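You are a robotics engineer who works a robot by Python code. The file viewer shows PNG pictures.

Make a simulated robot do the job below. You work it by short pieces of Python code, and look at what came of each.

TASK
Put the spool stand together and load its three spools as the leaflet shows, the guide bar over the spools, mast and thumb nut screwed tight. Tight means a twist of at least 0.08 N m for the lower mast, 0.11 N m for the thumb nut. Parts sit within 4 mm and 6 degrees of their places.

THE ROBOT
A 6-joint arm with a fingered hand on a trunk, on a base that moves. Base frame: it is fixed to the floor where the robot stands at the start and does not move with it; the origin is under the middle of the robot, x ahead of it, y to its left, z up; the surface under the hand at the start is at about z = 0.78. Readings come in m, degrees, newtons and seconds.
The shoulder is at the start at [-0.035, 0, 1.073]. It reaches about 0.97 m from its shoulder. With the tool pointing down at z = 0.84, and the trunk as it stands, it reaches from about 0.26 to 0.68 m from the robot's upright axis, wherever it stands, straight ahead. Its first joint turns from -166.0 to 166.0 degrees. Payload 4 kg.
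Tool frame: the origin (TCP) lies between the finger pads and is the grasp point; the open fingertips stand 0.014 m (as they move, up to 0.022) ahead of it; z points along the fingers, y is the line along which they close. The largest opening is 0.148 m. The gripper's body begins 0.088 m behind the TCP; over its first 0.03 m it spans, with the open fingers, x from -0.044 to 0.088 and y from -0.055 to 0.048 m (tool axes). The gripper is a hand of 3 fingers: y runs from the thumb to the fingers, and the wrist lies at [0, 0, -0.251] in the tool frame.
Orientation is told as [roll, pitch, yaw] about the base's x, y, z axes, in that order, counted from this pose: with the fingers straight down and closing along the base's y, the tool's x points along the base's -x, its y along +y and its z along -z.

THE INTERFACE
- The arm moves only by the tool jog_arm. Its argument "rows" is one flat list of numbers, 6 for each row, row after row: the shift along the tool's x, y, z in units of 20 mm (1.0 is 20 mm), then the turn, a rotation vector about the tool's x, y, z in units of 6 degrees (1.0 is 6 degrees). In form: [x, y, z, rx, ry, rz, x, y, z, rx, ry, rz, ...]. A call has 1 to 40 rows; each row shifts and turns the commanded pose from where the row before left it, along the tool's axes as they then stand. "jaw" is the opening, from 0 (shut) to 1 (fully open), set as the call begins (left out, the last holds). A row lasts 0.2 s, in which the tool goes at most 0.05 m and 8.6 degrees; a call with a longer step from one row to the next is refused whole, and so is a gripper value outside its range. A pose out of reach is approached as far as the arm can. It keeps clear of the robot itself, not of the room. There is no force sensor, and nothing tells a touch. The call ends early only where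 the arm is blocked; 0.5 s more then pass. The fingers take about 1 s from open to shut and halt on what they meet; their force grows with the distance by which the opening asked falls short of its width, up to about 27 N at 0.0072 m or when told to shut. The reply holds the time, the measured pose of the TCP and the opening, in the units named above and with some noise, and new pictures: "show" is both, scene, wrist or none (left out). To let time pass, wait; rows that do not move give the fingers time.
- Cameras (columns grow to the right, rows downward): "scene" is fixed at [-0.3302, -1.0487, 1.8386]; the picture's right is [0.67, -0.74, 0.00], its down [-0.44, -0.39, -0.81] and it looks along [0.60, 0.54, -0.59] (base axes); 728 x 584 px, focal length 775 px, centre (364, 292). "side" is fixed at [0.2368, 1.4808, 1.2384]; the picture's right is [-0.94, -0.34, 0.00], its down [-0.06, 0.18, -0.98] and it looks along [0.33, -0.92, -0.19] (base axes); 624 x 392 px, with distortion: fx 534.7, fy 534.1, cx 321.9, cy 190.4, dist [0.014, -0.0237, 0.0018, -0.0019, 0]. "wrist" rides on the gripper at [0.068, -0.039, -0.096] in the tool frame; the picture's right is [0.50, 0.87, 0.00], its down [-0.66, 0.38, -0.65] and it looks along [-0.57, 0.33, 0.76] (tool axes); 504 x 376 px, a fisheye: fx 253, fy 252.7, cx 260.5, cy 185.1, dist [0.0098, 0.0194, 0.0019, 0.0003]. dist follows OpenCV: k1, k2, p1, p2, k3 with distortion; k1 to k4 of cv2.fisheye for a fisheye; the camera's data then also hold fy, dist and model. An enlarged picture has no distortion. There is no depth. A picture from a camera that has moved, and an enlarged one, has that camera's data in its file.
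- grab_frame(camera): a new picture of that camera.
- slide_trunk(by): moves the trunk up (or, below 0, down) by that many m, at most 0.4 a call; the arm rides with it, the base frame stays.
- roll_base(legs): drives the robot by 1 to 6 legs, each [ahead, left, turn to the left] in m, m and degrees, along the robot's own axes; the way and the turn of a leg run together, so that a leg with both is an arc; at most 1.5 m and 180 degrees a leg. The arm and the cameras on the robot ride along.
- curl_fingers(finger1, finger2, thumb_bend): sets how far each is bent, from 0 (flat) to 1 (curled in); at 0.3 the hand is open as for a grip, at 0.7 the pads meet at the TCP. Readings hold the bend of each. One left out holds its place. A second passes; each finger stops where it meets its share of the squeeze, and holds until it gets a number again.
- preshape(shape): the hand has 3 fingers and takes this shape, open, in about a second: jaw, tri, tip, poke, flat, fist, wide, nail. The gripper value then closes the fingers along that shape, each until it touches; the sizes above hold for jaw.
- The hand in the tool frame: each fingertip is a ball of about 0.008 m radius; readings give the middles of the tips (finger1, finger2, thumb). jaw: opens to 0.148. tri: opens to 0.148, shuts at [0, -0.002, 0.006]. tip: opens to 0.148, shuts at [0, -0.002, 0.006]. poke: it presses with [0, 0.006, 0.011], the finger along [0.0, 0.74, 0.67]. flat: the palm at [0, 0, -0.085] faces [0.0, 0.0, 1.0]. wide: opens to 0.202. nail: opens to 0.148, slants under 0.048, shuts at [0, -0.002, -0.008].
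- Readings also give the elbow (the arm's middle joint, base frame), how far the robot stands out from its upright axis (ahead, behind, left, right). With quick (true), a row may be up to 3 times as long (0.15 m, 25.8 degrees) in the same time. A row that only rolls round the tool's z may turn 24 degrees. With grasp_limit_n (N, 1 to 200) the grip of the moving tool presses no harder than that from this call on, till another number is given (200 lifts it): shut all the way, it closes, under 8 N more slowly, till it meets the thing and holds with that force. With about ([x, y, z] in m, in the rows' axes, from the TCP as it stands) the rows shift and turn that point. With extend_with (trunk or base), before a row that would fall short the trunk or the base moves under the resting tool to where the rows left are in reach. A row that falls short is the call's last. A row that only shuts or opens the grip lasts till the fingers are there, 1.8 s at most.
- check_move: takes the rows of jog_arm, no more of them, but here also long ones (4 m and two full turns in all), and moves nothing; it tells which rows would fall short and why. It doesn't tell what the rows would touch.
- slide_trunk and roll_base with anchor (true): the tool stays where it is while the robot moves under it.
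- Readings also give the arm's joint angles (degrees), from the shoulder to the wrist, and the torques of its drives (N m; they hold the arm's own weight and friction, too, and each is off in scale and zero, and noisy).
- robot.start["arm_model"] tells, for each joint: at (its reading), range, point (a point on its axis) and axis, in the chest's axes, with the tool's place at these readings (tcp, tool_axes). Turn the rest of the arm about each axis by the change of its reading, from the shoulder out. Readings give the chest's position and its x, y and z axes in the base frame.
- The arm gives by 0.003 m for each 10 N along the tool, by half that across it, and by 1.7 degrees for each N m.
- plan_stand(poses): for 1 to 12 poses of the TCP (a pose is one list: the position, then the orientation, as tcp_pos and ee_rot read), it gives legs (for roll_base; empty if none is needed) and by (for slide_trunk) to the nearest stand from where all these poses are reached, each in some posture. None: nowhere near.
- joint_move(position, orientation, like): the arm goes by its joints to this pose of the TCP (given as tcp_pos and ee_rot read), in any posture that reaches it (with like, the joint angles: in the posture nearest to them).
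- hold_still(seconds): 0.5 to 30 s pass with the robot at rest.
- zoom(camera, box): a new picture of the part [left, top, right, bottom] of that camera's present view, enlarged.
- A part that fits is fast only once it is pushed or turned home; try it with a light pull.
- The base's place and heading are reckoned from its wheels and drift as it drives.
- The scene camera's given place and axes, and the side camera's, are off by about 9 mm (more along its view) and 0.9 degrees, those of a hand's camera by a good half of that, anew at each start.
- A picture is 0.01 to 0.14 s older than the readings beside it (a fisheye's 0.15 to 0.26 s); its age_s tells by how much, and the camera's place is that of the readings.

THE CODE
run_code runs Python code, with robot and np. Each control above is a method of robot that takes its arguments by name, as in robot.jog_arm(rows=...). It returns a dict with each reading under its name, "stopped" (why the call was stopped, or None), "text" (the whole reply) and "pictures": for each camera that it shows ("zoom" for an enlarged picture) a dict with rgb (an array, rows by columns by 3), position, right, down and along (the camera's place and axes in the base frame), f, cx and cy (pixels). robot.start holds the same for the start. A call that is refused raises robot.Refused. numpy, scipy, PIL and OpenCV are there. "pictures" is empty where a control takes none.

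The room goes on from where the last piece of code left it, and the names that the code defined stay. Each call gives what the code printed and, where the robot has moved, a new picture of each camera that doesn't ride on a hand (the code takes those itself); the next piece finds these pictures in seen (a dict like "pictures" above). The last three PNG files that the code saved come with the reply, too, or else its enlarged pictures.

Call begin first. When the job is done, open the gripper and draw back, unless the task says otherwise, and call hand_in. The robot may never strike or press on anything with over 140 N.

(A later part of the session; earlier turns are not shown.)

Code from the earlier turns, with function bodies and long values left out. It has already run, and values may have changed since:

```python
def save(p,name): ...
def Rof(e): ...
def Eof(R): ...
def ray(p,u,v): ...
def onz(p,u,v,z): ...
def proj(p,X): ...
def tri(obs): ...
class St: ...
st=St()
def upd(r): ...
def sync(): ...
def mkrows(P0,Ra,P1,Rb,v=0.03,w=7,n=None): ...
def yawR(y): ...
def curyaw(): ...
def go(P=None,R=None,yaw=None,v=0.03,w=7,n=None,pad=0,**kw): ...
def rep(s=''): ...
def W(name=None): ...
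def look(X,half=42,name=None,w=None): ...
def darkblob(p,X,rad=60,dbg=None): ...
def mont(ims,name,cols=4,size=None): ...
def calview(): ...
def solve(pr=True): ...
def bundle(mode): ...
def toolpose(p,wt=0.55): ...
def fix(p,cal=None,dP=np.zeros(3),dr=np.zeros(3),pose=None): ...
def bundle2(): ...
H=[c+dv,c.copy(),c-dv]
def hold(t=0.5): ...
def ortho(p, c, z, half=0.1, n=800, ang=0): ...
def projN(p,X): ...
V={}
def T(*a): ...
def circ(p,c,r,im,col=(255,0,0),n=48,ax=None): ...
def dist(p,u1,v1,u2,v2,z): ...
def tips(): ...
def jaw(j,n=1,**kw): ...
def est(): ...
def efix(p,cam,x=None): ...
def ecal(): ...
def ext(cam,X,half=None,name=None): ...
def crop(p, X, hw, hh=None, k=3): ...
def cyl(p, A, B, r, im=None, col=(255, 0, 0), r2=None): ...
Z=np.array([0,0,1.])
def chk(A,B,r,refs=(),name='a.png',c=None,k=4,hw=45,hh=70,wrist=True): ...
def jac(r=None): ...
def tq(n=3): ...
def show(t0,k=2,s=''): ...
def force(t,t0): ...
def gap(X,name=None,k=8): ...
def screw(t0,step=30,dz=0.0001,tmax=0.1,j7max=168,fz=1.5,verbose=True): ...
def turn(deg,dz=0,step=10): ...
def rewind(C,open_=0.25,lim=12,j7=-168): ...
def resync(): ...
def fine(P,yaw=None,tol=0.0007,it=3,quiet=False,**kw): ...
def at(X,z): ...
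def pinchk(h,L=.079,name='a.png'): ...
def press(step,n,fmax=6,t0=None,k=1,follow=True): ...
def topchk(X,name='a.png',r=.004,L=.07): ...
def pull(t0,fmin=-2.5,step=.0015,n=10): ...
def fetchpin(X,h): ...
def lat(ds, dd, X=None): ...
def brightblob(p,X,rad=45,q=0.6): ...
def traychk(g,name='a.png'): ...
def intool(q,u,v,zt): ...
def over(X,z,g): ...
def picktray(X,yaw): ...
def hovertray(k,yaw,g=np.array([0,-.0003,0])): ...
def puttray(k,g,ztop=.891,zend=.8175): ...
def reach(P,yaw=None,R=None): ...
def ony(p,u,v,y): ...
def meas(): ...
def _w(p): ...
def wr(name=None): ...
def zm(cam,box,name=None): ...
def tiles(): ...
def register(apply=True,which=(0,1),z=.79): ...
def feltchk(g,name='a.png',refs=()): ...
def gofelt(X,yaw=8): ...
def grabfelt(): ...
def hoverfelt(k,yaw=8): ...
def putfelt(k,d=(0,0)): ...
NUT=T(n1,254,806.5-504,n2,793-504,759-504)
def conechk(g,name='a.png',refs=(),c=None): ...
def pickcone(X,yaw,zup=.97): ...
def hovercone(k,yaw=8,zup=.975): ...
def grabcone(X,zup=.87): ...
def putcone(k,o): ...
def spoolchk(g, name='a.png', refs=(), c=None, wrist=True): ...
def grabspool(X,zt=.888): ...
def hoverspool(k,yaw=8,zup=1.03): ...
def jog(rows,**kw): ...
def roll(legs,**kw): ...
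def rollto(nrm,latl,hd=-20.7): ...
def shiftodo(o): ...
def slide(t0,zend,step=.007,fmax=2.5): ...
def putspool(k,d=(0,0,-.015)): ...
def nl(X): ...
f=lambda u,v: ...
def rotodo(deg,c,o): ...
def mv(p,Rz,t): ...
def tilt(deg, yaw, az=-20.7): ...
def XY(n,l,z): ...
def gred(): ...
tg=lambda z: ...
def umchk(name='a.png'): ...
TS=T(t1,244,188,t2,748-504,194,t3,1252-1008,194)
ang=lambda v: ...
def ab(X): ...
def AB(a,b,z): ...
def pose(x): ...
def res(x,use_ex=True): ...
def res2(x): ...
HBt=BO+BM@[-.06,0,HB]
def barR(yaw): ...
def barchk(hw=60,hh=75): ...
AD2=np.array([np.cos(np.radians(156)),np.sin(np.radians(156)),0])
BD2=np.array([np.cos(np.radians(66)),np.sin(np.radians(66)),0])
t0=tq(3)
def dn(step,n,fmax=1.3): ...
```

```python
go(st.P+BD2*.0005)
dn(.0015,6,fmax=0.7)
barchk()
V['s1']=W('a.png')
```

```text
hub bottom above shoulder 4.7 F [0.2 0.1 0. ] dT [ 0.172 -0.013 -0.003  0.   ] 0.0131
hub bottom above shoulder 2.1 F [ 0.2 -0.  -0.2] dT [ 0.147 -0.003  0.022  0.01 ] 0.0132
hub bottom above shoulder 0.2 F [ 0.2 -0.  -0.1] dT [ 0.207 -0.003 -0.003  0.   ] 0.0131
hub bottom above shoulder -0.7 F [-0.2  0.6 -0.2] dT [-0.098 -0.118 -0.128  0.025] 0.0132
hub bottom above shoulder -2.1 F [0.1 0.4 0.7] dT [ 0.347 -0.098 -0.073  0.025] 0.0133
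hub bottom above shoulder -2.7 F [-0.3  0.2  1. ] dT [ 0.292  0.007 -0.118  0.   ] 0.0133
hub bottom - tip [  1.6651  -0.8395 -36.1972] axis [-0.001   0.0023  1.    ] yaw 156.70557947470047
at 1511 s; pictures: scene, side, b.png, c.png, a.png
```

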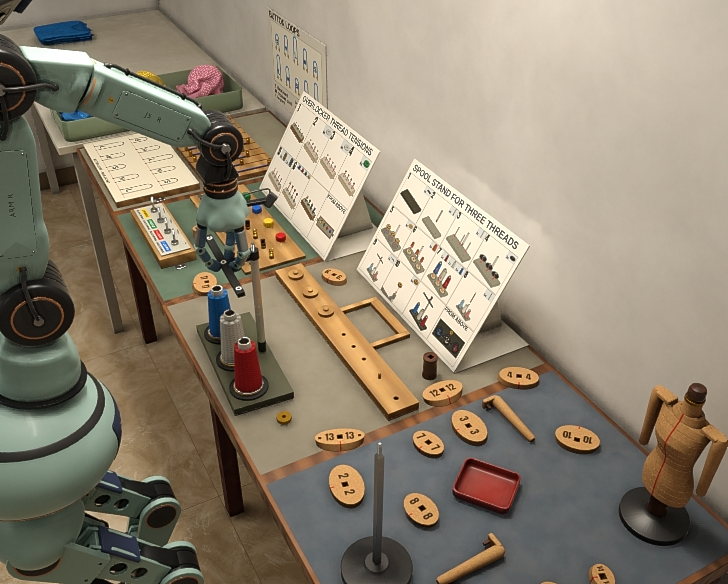

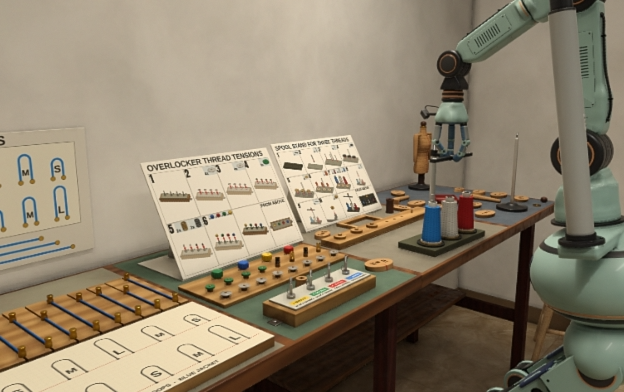

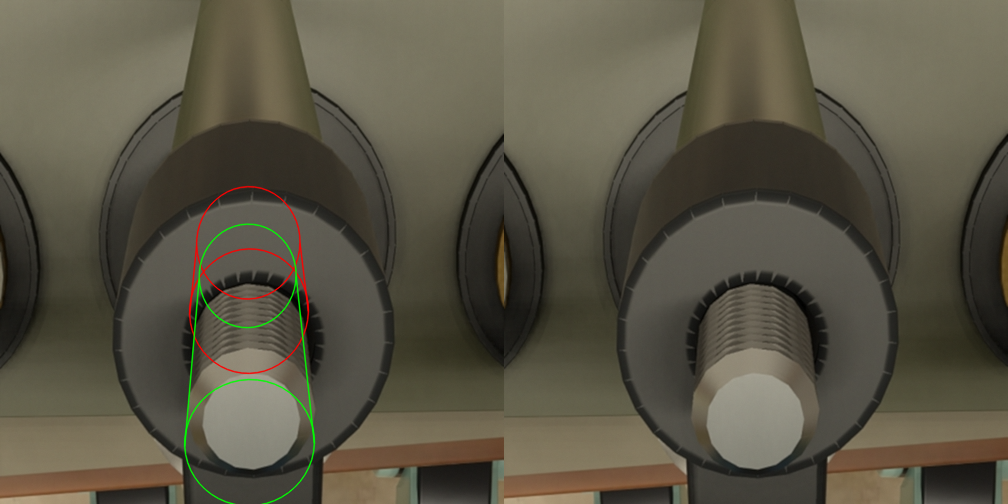

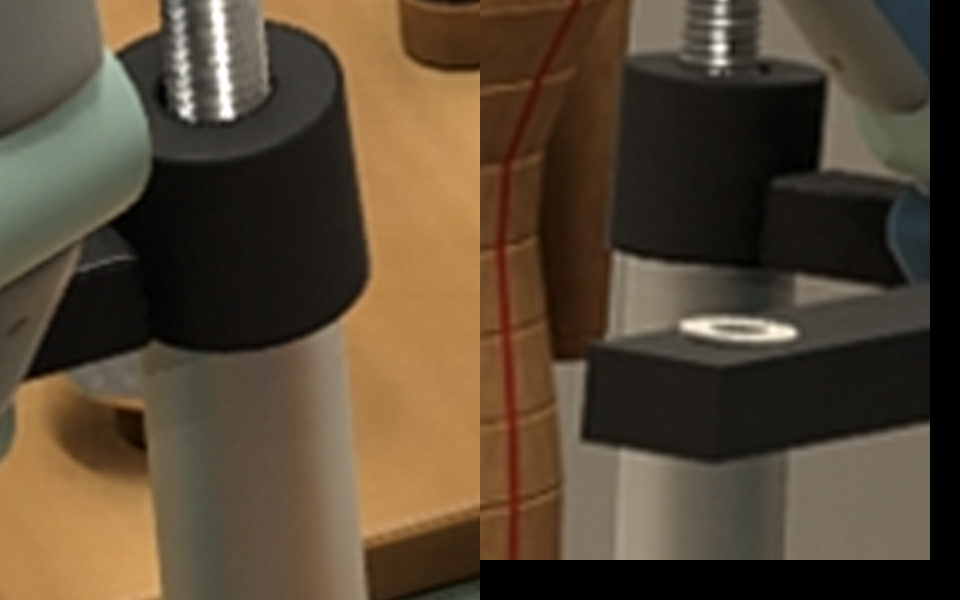

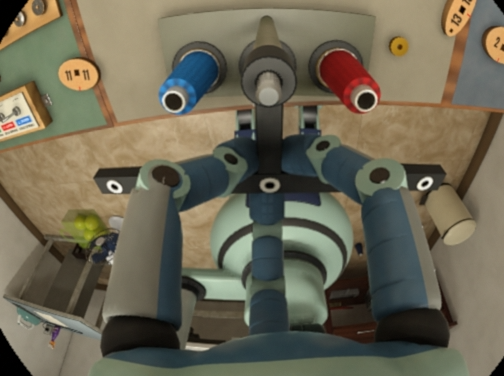

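```python
go(st.P+Z*.0025);show(t0,2)
w=W()
def zq(u,v,h=42): 
    u=np.clip(u,h,504-h);v=np.clip(v,h,376-h);return fix(zm('wrist',[u-h,v-h,u+h,v+h]))
V['e0']=zq(115,186);V['e2']=zq(426,183);V['p0']=zq(174,99);V['p2']=zq(365,98)
mont([V[k] for k in('p0','p2','e0','e2')],'a.png',cols=2)
```

```text
cmd [ 0.4109 -0.053   1.0383] P [ 0.4104 -0.0531  1.0384] yaw -230.3 F [ 0.  -0.1  0.4] dT [ 0.017 -0.053 -0.02 ] op 0.0133
at 1512 s; pictures: scene, side, a.png
```

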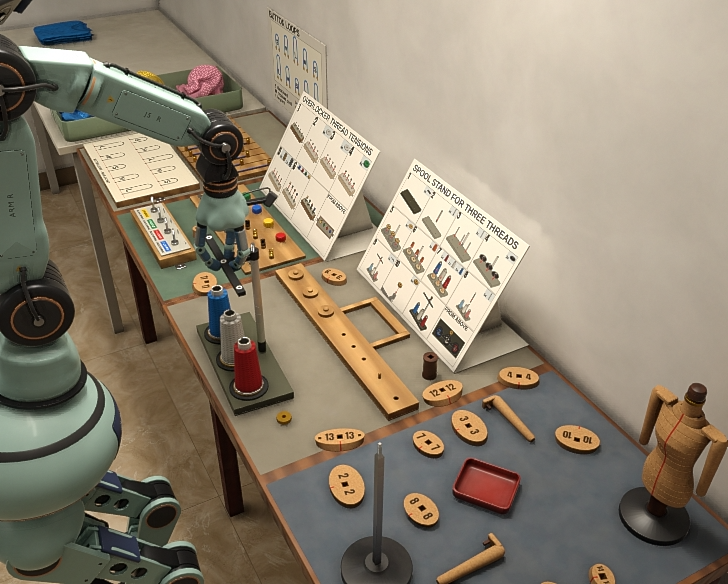

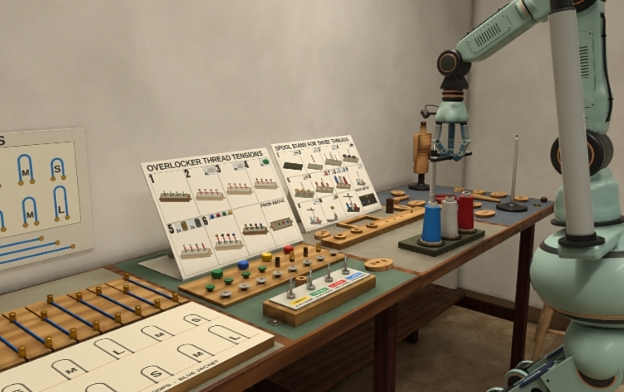

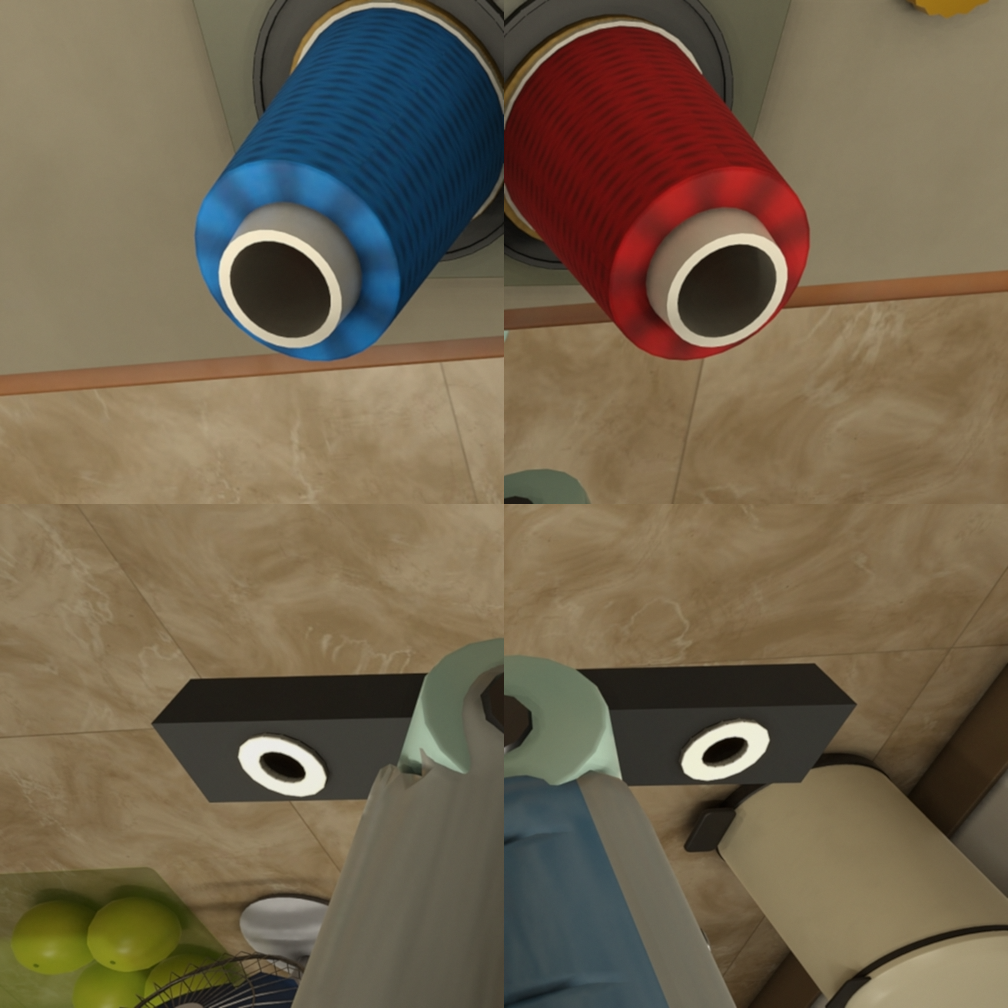

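```python
def dirn(a,b): return np.degrees(np.arctan2((a-b)[1],(a-b)[0]))
p0=onz(V['p0'],280,289,.918);p2=onz(V['p2'],727-504,290,.918)
e0=onz(V['e0'],283,766-504,1.0395);e2=onz(V['e2'],726-504,751-504,1.0395)
print(p0,p2,dirn(p0,p2),np.linalg.norm(p0-p2));print(e0,e2,dirn(e0,e2),np.linalg.norm(e0-e2));print(H)
print(st.r['fingertips'])
```

```text
[0.441  0.0307 0.918 ] [ 0.3662 -0.1373  0.918 ] 66.0062014849662 0.18381143512557113
[0.4393 0.0333 1.0395] [ 0.3684 -0.1373  1.0395] 67.41420733414432 0.1847510860357692
[array([0.4411, 0.0318, 0.8002]), array([ 0.4037, -0.0524,  0.8002]), array([ 0.3663, -0.1365,  0.8002])]
[[0.0123, 0.0064, 0.0053], [-0.0158, 0.0101, 0.006], [0.0007, -0.011, 0.0055]]
at 1512 s; pictures: none, as the robot has not moved
```

```python
jaw(.14,3);jaw(.2,2);jaw(.28,2);hold(1);show(t0,1)
V['s2']=W('a.png')
go(st.P+Z*.03,v=.008);go(st.P+Z*.05,v=.02);hold(1)
V['s3']=W('b.png')
mont([ext('scene',TS+AD2*.03,60),ext('side',TS+AD2*.03,40)],'c.png')
```

```text
cmd [ 0.4109 -0.053   1.0383] P [ 0.4105 -0.053   1.0384] yaw -230.3 F [ 0.1 -0.1  0.1] dT [ 0.027 -0.013  0.   ] op 0.0419
at 1520 s; pictures: scene, side, a.png, b.png, c.png
```

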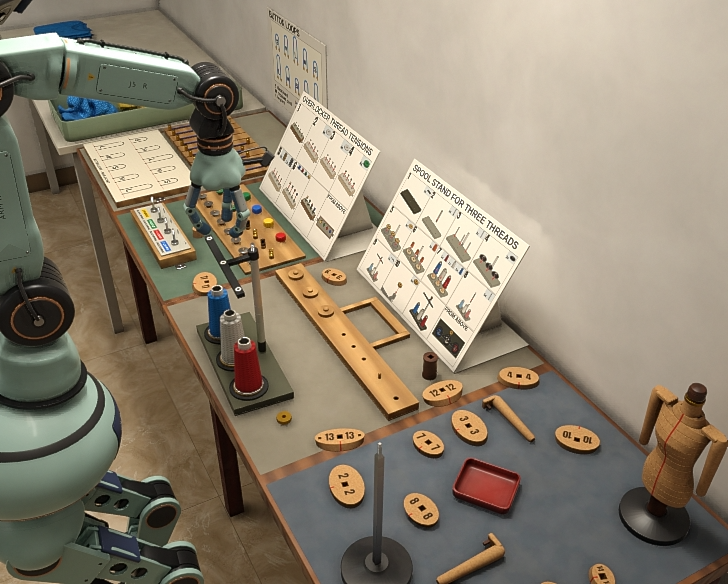

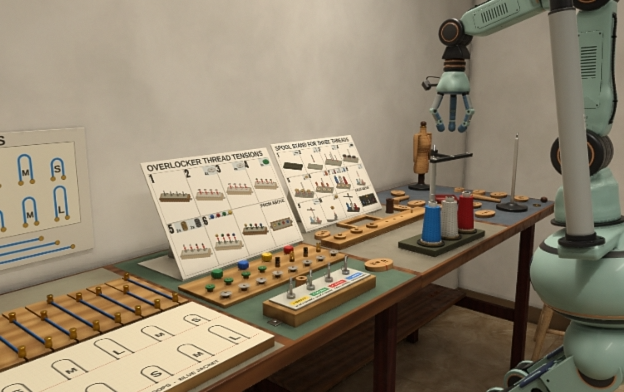

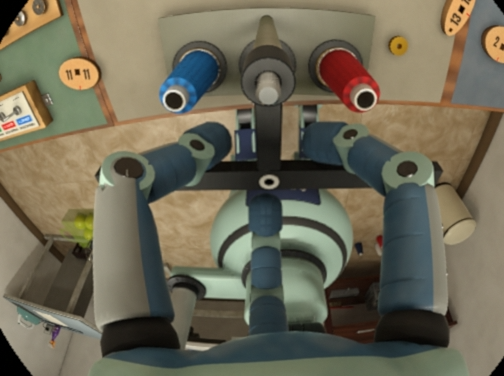

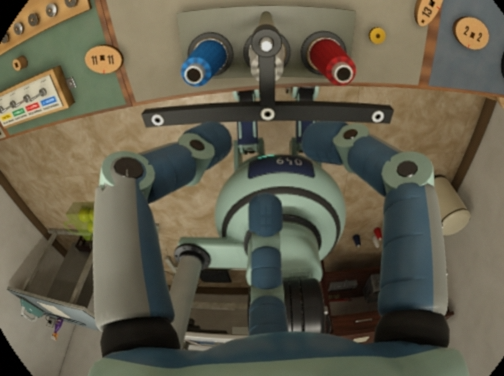

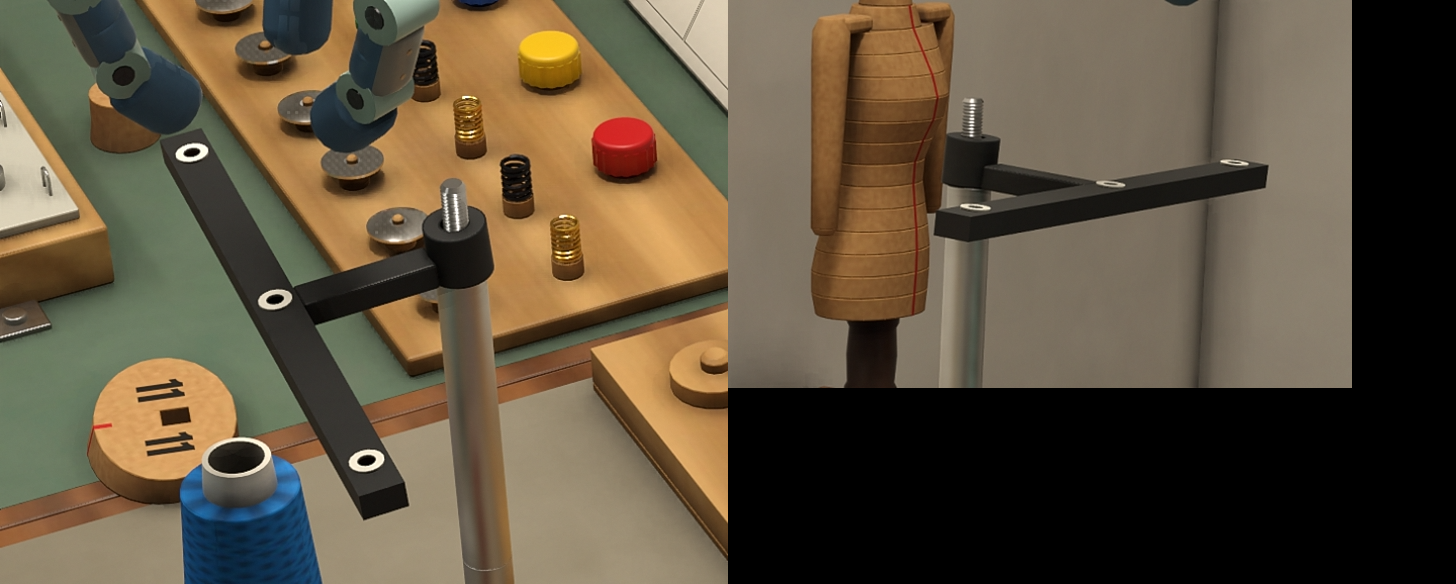

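```python
go(st.P,R=yawR(-240),v=.02)
for p in([0.47,-0.12,1.12],[0.45,-0.29,1.12]): 
    print(reach(p)[:60]);go(p,v=.025)
print(reach([0.41,-0.29,0.90])[:60]);go([0.41,-0.29,0.90],v=.025);hold(1);rep();print(st.r['elbow'])
V['n0']=W('a.png');V['n0z']=look(NUT,42,'b.png',V['n0'])
V['ns']=ext('scene',NUT,60);mont([crop(V['ns'],NUT,80,70,4)],'c.png')
```

```text
every row is in reach
fingertips at the last pose, as now be
every row is in reach
fingertips at the last pose, as now be
every row is in reach
fingertips at the last pose, as now be
 P [ 0.4134 -0.2904  0.9003] E [0.1, 0.1, 124.9] err mm [ 3.4 -0.4  0.3] deg [-0.1  0.1 -0.7] op 0.042 tq [2.41, -16.07, -0.65, -4.69, 0.01, -0.01, -0.03] j [24.9, 20.2, 0.0, 108.9, 5.9, 42.2, 97.5]
[0.2775, -0.0736, 1.3801]
at 1527 s; pictures: scene, side, a.png, b.png, c.png
```

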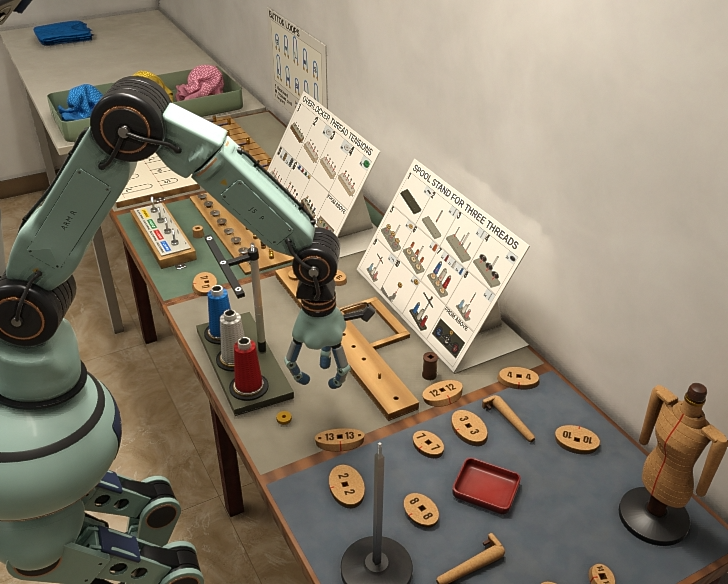

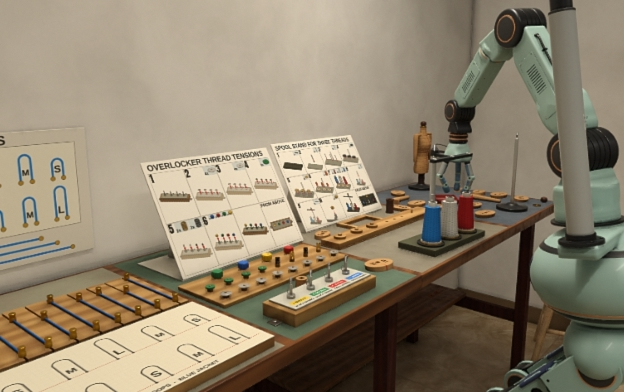

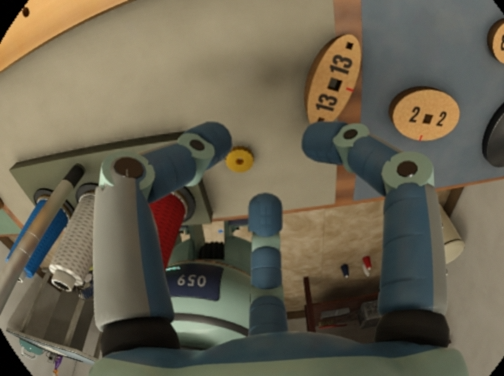

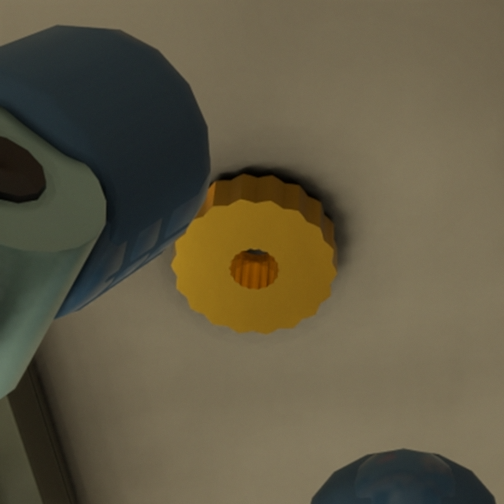

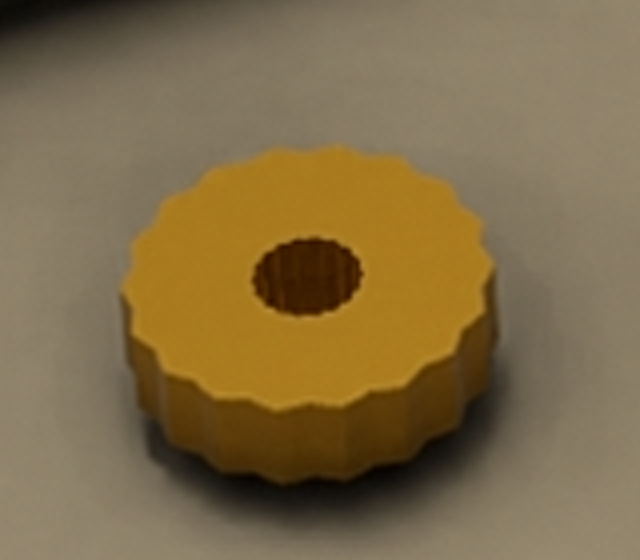

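```python
N1=T('n0z',254,268,crop(V['ns'],NUT,80,70,4),307,276)
print(onz(V['n0z'],254,268,.788))
r=upd(robot.preshape(shape='nail'));print(r['text'])
jaw(0.27,4);print(tips(),st.r['opening'])
go([0.385,-0.262,0.86],v=.02);hold(1);rep()
V['n1']=W('a.png');V['n1z']=look(NUT,42,'b.png',V['n1'])
P,R=est();mont([ext('scene',P,45)],'c.png')
```

```text
[ 0.3635 -0.2369  0.7902] [[1.3, -1.7], [-3.7, -3.0]]
[ 0.3621 -0.2356  0.788 ]
t: 1528.0
tcp_pos: [0.4598, -0.2632, 0.9003]
ee_rot: [0.1, 0.1, 124.9]
opening: 0.1389
shape: nail
bend: [0.31, 0.31, 0.32]
fingertips: [[0.0702, 0.0395, 0.0056], [-0.0699, 0.0405, 0.0056], [-0.0002, -0.0803, 0.0073]]
joint angles: [24.9, 20.2, 0.0, 108.9, 5.9, 42.2, 97.5]
joint torques: [2.48, -16.12, -0.75, -4.49, 0.01, -0.01, -0.03]
elbow: [0.2775, -0.0736, 1.3801]
trunk travel left (down, up): [-0.225, 0.092]
robot x, y, heading: [0.1385, 0.049, -18.8]
stands out: [0.508, 0.302, 0.357, 0.278]
chest position: [0.0821, 0.0678, 1.0769]
chest axes: [[0.9337, -0.3158, -0.1686], [0.3204, 0.9473, 0.0], [0.1597, -0.054, 0.9857]]
[[ 0.0246  0.0143 -0.0077]
 [-0.0233  0.0143 -0.0087]
 [ 0.0004 -0.0279 -0.0093]] 0.0388
 P [ 0.3868 -0.2635  0.8598] E [0.1, 0.1, 124.9] err mm [ 1.8 -1.5 -0.2] deg [-0.1  0.1 -0.7] op 0.0388 tq [2.25, -15.47, -0.71, -3.83, 0.01, -0.03, -0.04] j [24.5, 20.5, 0.0, 117.5, 7.2, 33.3, 96.2]
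at 1533 s; pictures: scene, side, a.png, b.png, c.png
```

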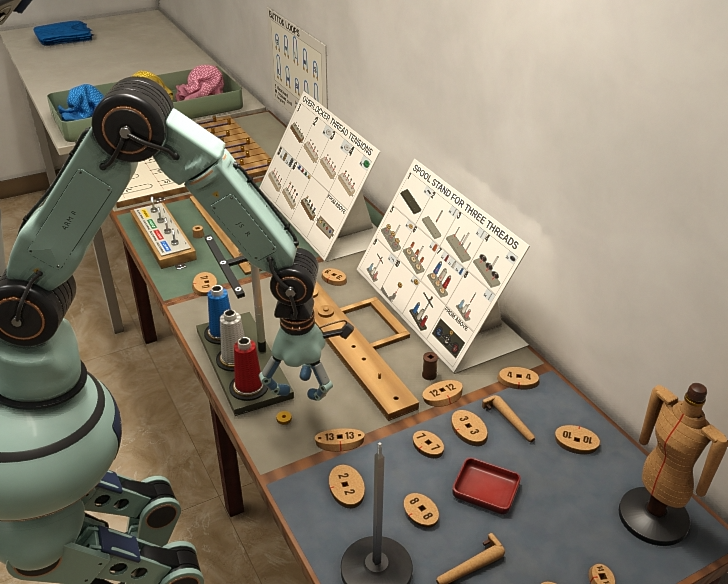

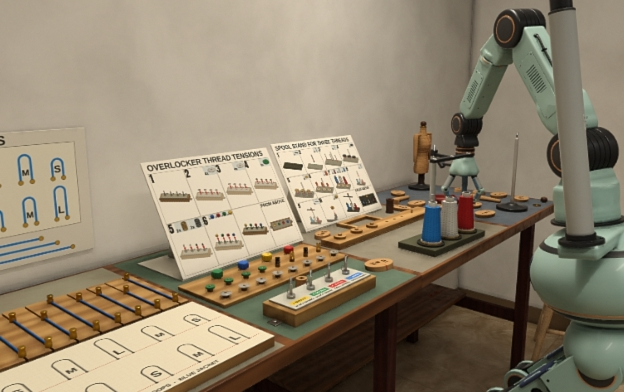

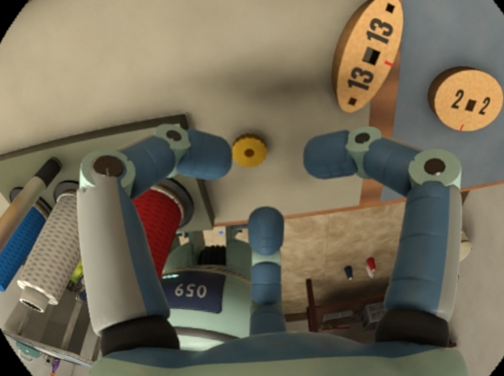

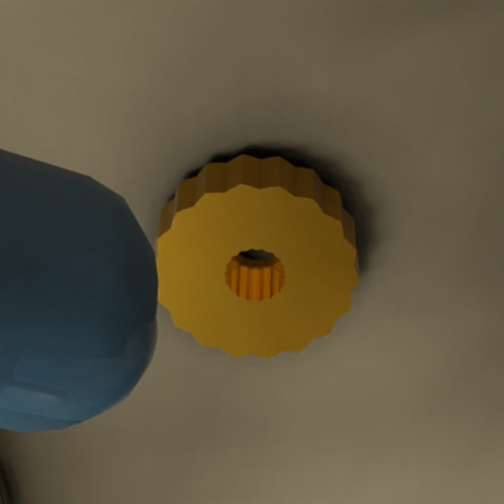

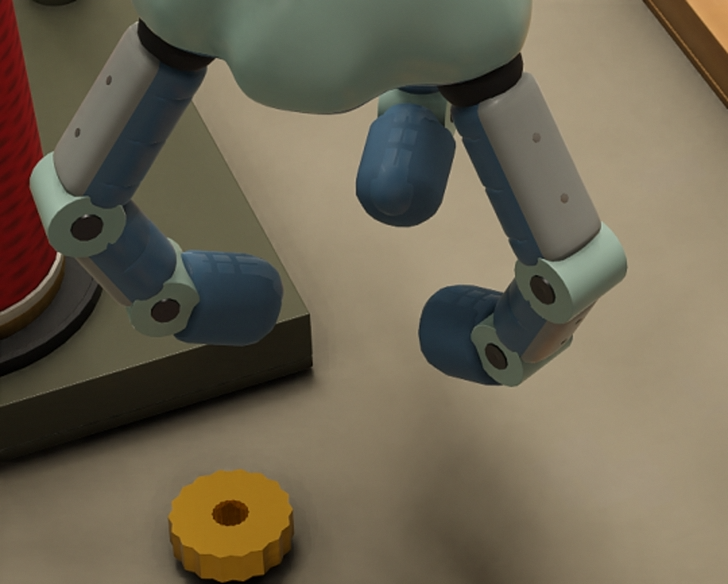

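```python
N2=T('n0z',254,268,'n1z',255,275,crop(V['ns'],NUT,80,70,4),307,276)
for z in(.788,.789,.79):
    q=V['n1z'];print(z,onz(V['n0z'],254,268,z),onz(q,255,275,z),'R',np.linalg.norm(onz(q,358,272,z)-onz(q,255,275,z)),np.linalg.norm(onz(q,255,357,z)-onz(q,255,275,z)),'edge top',onz(q,250,184,z),'bot',onz(q,246,156,.78))
w=V['n1'];c1=onz(w,186,122,.8);c2=onz(w,207,225,.8);Nn=onz(V['n1z'],255,275,.788)
print(c1,c2,(c1-Nn)@BD2,(c2-Nn)@BD2,(c1-Nn)@AD2,(c2-Nn)@AD2,(H[2]-Nn)@BD2)
go(yaw=-264,P=[0.372,-0.246,0.86]);fine(at(Nn,0.835));rep();print(st.r['elbow'])
V['n2']=W('a.png');V['n2z']=look(Nn,50,'b.png',V['n2'])
P,R=est();mont([ext('scene',P,60),ext('side',[0.362,-0.146,1.03],45)],'c.png')
```

```text
[ 0.3633 -0.237   0.7906] [[2.6, 0.1], [-1.3, -2.8], [-4.7, -3.7]]
0.788 [ 0.3621 -0.2356  0.788 ] [ 0.3614 -0.236   0.788 ] R 0.014583153153716208 0.014447754241736837 edge top [ 0.3742 -0.2429  0.788 ] bot [ 0.3744 -0.2422  0.78  ]
0.789 [ 0.3626 -0.236   0.789 ] [ 0.3619 -0.2364  0.789 ] R 0.01449885572684887 0.0143642394837313 edge top [ 0.3747 -0.2432  0.789 ] bot [ 0.3744 -0.2422  0.78  ]
0.79 [ 0.3632 -0.2364  0.79  ] [ 0.3625 -0.2367  0.79  ] R 0.014414558299981584 0.014280724725725844 edge top [ 0.3752 -0.2436  0.79  ] bot [ 0.3744 -0.2422  0.78  ]
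[ 0.4147 -0.215   0.8   ] [ 0.3168 -0.1605  0.8   ] 0.04094468498008621 0.050861124073488855 -0.040166950109604915 0.0714664169708824 0.09291122156660805
fine [ 0.3603 -0.2358  0.835 ] err [-0.6  0.4 -0.5] it 1 E [0.0, 0.1, 100.9]
 P [ 0.3609 -0.2364  0.8359] E [0.0, 0.1, 100.9] err mm [ 0.  -0.2  0.4] deg [ 0.   0.1 -0.7] op 0.0388 tq [2.16, -14.56, -0.6, -3.16, 0.0, -0.03, -0.02] j [24.4, 20.3, 0.0, 125.1, 9.1, 25.9, 118.1]
[0.2848, -0.0745, 1.3807]
at 1537 s; pictures: scene, side, a.png, b.png, c.png
```

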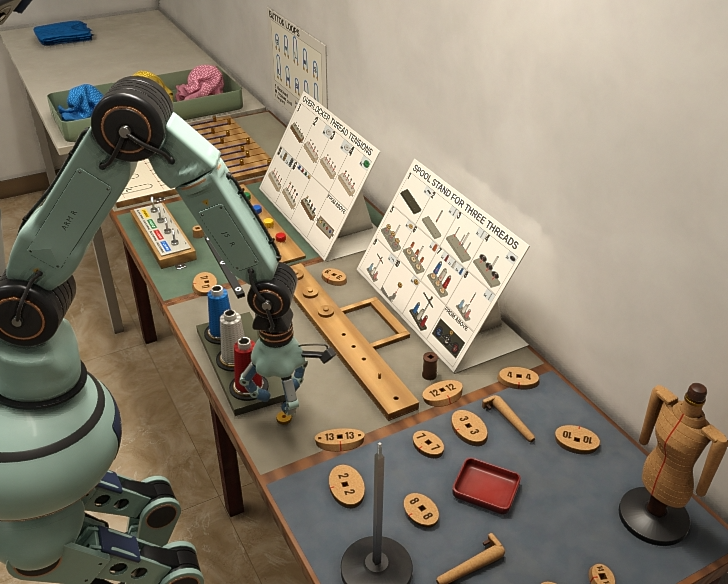

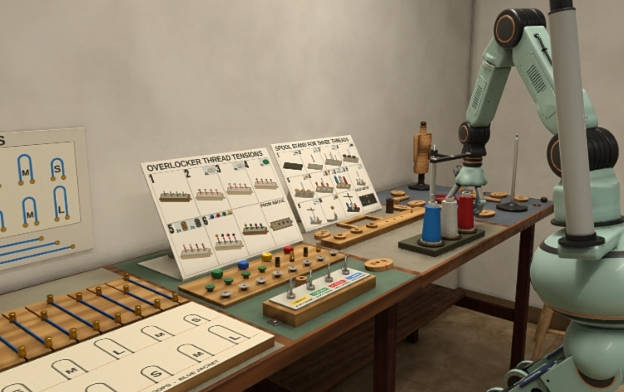

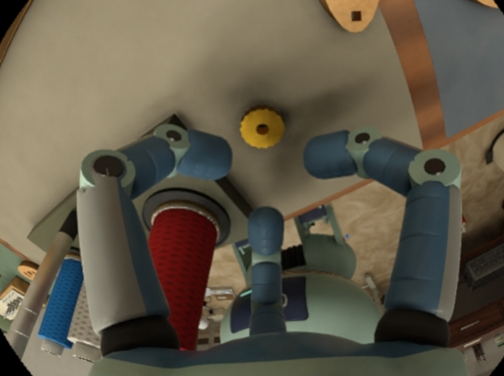

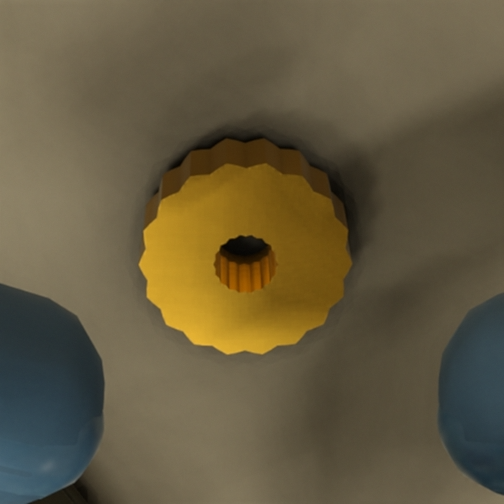

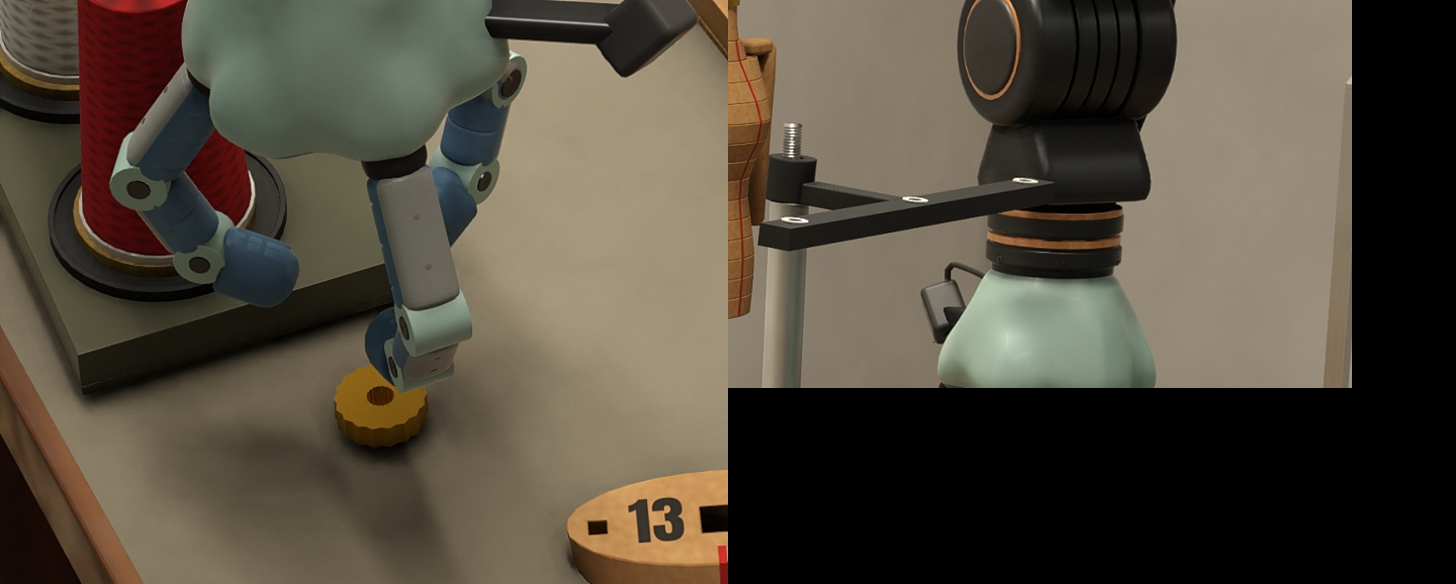

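```python
N3=onz(V['n2z'],245.5,264,.788);print(N3,T('n1z',255,275,'n2z',245.5,264))
w=V['n2'];c1=onz(w,176,121,.8);print(c1,(c1-N3)@BD2,(c1-N3)@AD2)
tp=tips();print(tp)
def ccen(tp):
    A=2*(tp[1:,:2]-tp[0,:2]);b=(tp[1:,:2]**2).sum(1)-(tp[0,:2]**2).sum();c=np.linalg.solve(A,b);return np.r_[c,0],np.linalg.norm(tp[0,:2]-c)
cc,rr=ccen(tp);print(cc,rr)
go(yaw=-263)
fine(np.r_[N3[:2],0.81]-st.R@cc-BD2*.001)
t0=tq(3)
press(.004,5,fmax=1.5,t0=t0,follow=False)
V['n3']=W('a.png');V['n3z']=look(N3,60,'b.png',V['n3']);P,R=est();mont([ext('scene',P,45)],'c.png')
```

```text
[ 0.3632 -0.2372  0.7913] [[0.1, -0.1], [-0.0, 0.1]]
[ 0.3621 -0.2359  0.788 ] [ 0.3632 -0.2372  0.7913]
[ 0.4131 -0.2153  0.8   ] 0.03953995364571281 -0.03819191977512291
[[ 0.0246  0.0143 -0.0077]
 [-0.0233  0.0143 -0.0087]
 [ 0.0004 -0.0279 -0.0093]]
[ 0.0006 -0.      0.    ] 0.027896617860304226
fine [ 0.3616 -0.2361  0.81  ] err [-0.4 -0.4  0.1] it 1 E [0.0, 0.2, 101.7]
cmd z 0.8059 P [ 0.3625 -0.2356  0.8059] lag 0.0 F [ 0.2  0.  -0.7] op 0.0388
cmd z 0.8019 P [ 0.3617 -0.2358  0.8008] lag -1.1 F [ 0.1 -0.1 -1. ] op 0.0388
cmd z 0.7979 P [ 0.3629 -0.2346  0.7966] lag -1.3 F [ 0.1 -0.3 -0.7] op 0.0388
cmd z 0.7939 P [ 0.3617 -0.236   0.7938] lag -0.1 F [ 0.4 -0.3 -1.2] op 0.0388
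cmd z 0.7899 P [ 0.3625 -0.236   0.7902] lag 0.3 F [ 0.4 -0.3 -1.4] op 0.0388
at 1546 s; pictures: scene, side, a.png, b.png, c.png
```

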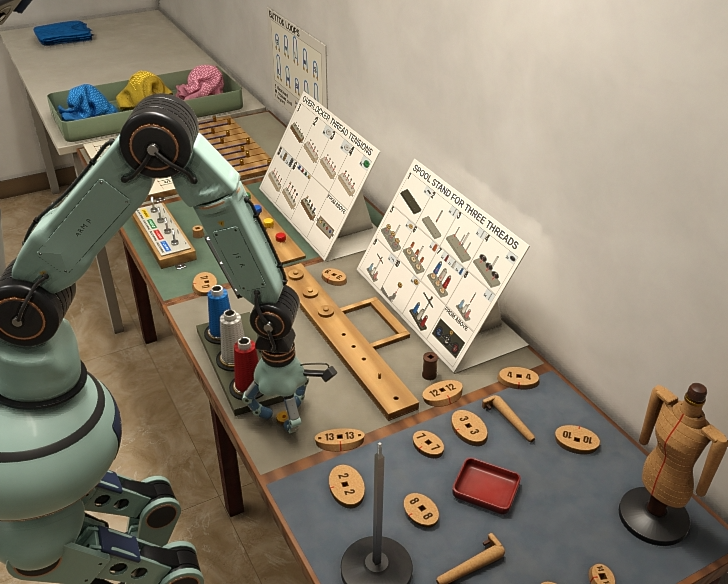

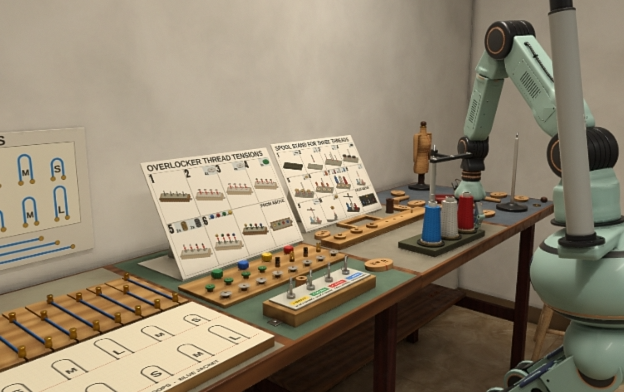

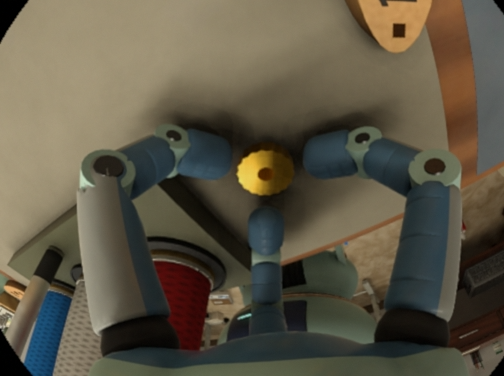

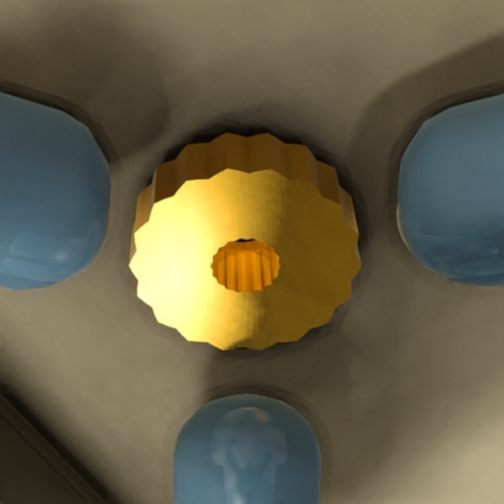

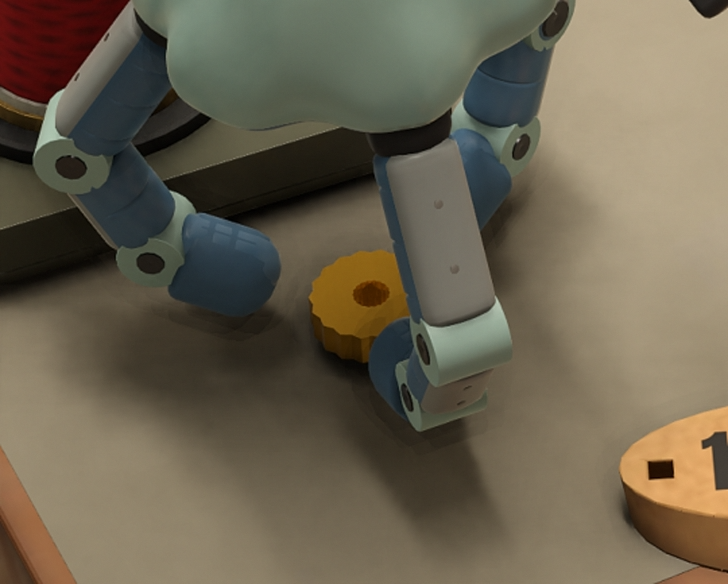

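```python
t0=tq(3)
for i in range(8):
    go(st.P-Z*.0015);t=tq(2);F=force(t,t0);P=est()[0]
    print('z %.4f %.4f'%(st.P[2],P[2]),np.round(F,1),np.round(tips()*1e3,1).tolist())
    if F[2]>1.5: break
V['n3']=W('a.png');V['n3z']=look(N3,60,'b.png',V['n3']);P,R=est();mont([ext('scene',P,45)],'c.png')
```

```text
z 0.7884 0.7886 [ 0.  -0.1 -0.2] [[24.6, 14.3, -7.7], [-23.3, 14.3, -8.7], [0.4, -27.9, -9.3]]
z 0.7869 0.7869 [ 0.1  0.  -0.5] [[24.6, 14.3, -7.7], [-23.3, 14.3, -8.7], [0.4, -27.9, -9.3]]
z 0.7854 0.7858 [ 0.1  0.  -0.3] [[24.6, 14.3, -7.7], [-23.3, 14.3, -8.7], [0.4, -27.9, -9.3]]
z 0.7839 0.7834 [ 0.2  0.1 -0.4] [[24.6, 14.3, -7.7], [-23.3, 14.3, -8.7], [0.4, -27.9, -9.3]]
z 0.7824 0.7818 [ 0.2 -0.2 -0.7] [[24.6, 14.3, -7.7], [-23.3, 14.3, -8.7], [0.4, -27.9, -9.3]]
z 0.7809 0.7808 [ 0.3 -0.  -0.6] [[24.6, 14.3, -7.7], [-23.3, 14.3, -8.7], [0.4, -27.9, -9.3]]
z 0.7794 0.7799 [ 0.6 -0.2  0.8] [[24.6, 14.3, -7.7], [-23.3, 14.3, -8.7], [0.4, -27.9, -9.3]]
z 0.7779 0.7801 [0.3 0.1 5.1] [[24.6, 14.3, -7.7], [-23.3, 14.3, -8.7], [0.4, -27.9, -9.3]]
at 1560 s; pictures: scene, side, a.png, b.png, c.png
```

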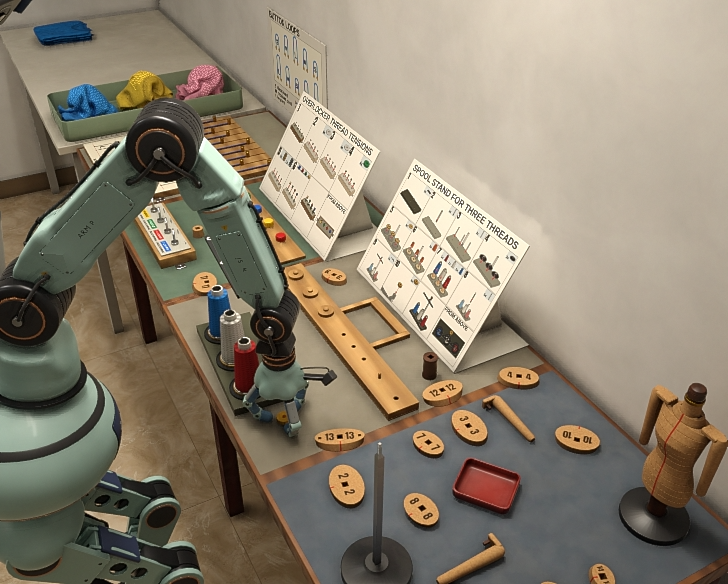

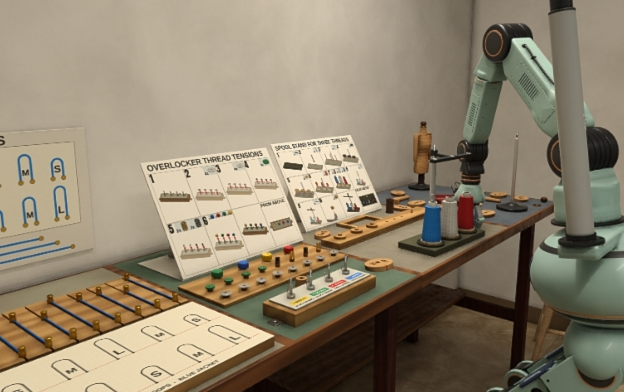

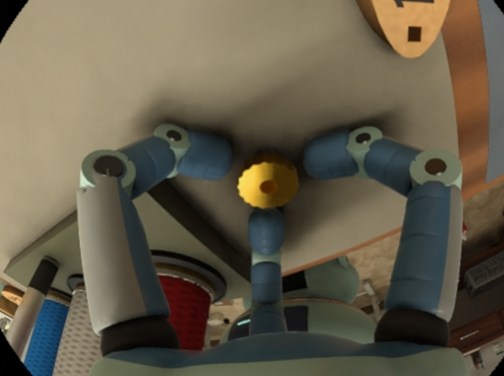

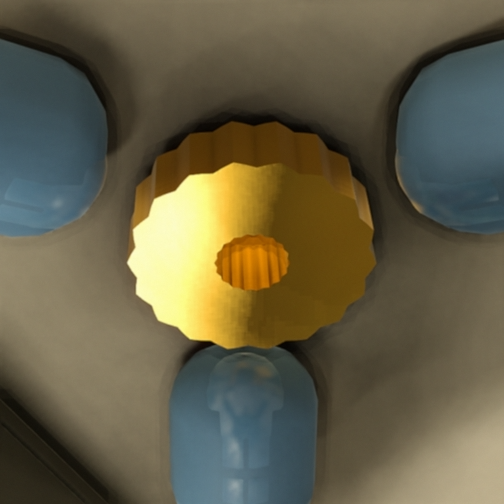

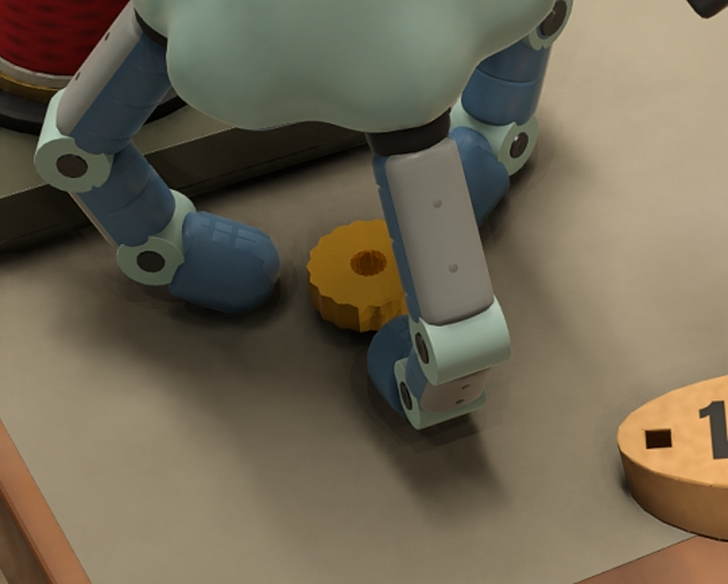

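```python
go(st.P+Z*.0013)
jaw(0,6,grasp_limit_n=5);hold(1);show(t0,1);print(np.round(tips()*1e3,1).tolist())
V['n4z']=look(N3,60)
go(st.P+Z*.008);hold(1);show(t0,1);print(np.round(tips()*1e3,1).tolist())
V['n5z']=look(N3+Z*.008,60);mont([V['n4z'],V['n5z']],'b.png')
P,R=est();mont([ext('scene',P,35)],'c.png')
```

```text
cmd [ 0.362  -0.2357  0.7792] P [ 0.3627 -0.236   0.779 ] yaw -246.9 F [ 0.4 -0.3  0.6] dT [0.007 0.097 0.01 ] op 0.0265
[[16.7, 9.6, -9.0], [-16.5, 9.4, -9.2], [0.3, -21.9, -9.9]]
 cmd [ 0.362  -0.2357  0.7872] P [ 0.3629 -0.2362  0.7876] yaw -247.5 F [-0.1  0.  -0.8] dT [-0.003 -0.013 -0.01 ] op 0.0261
[[18.0, 9.3, -9.3], [-17.5, 9.8, -8.2], [0.3, -21.9, -9.9]]
at 1566 s; pictures: scene, side, b.png, c.png
```

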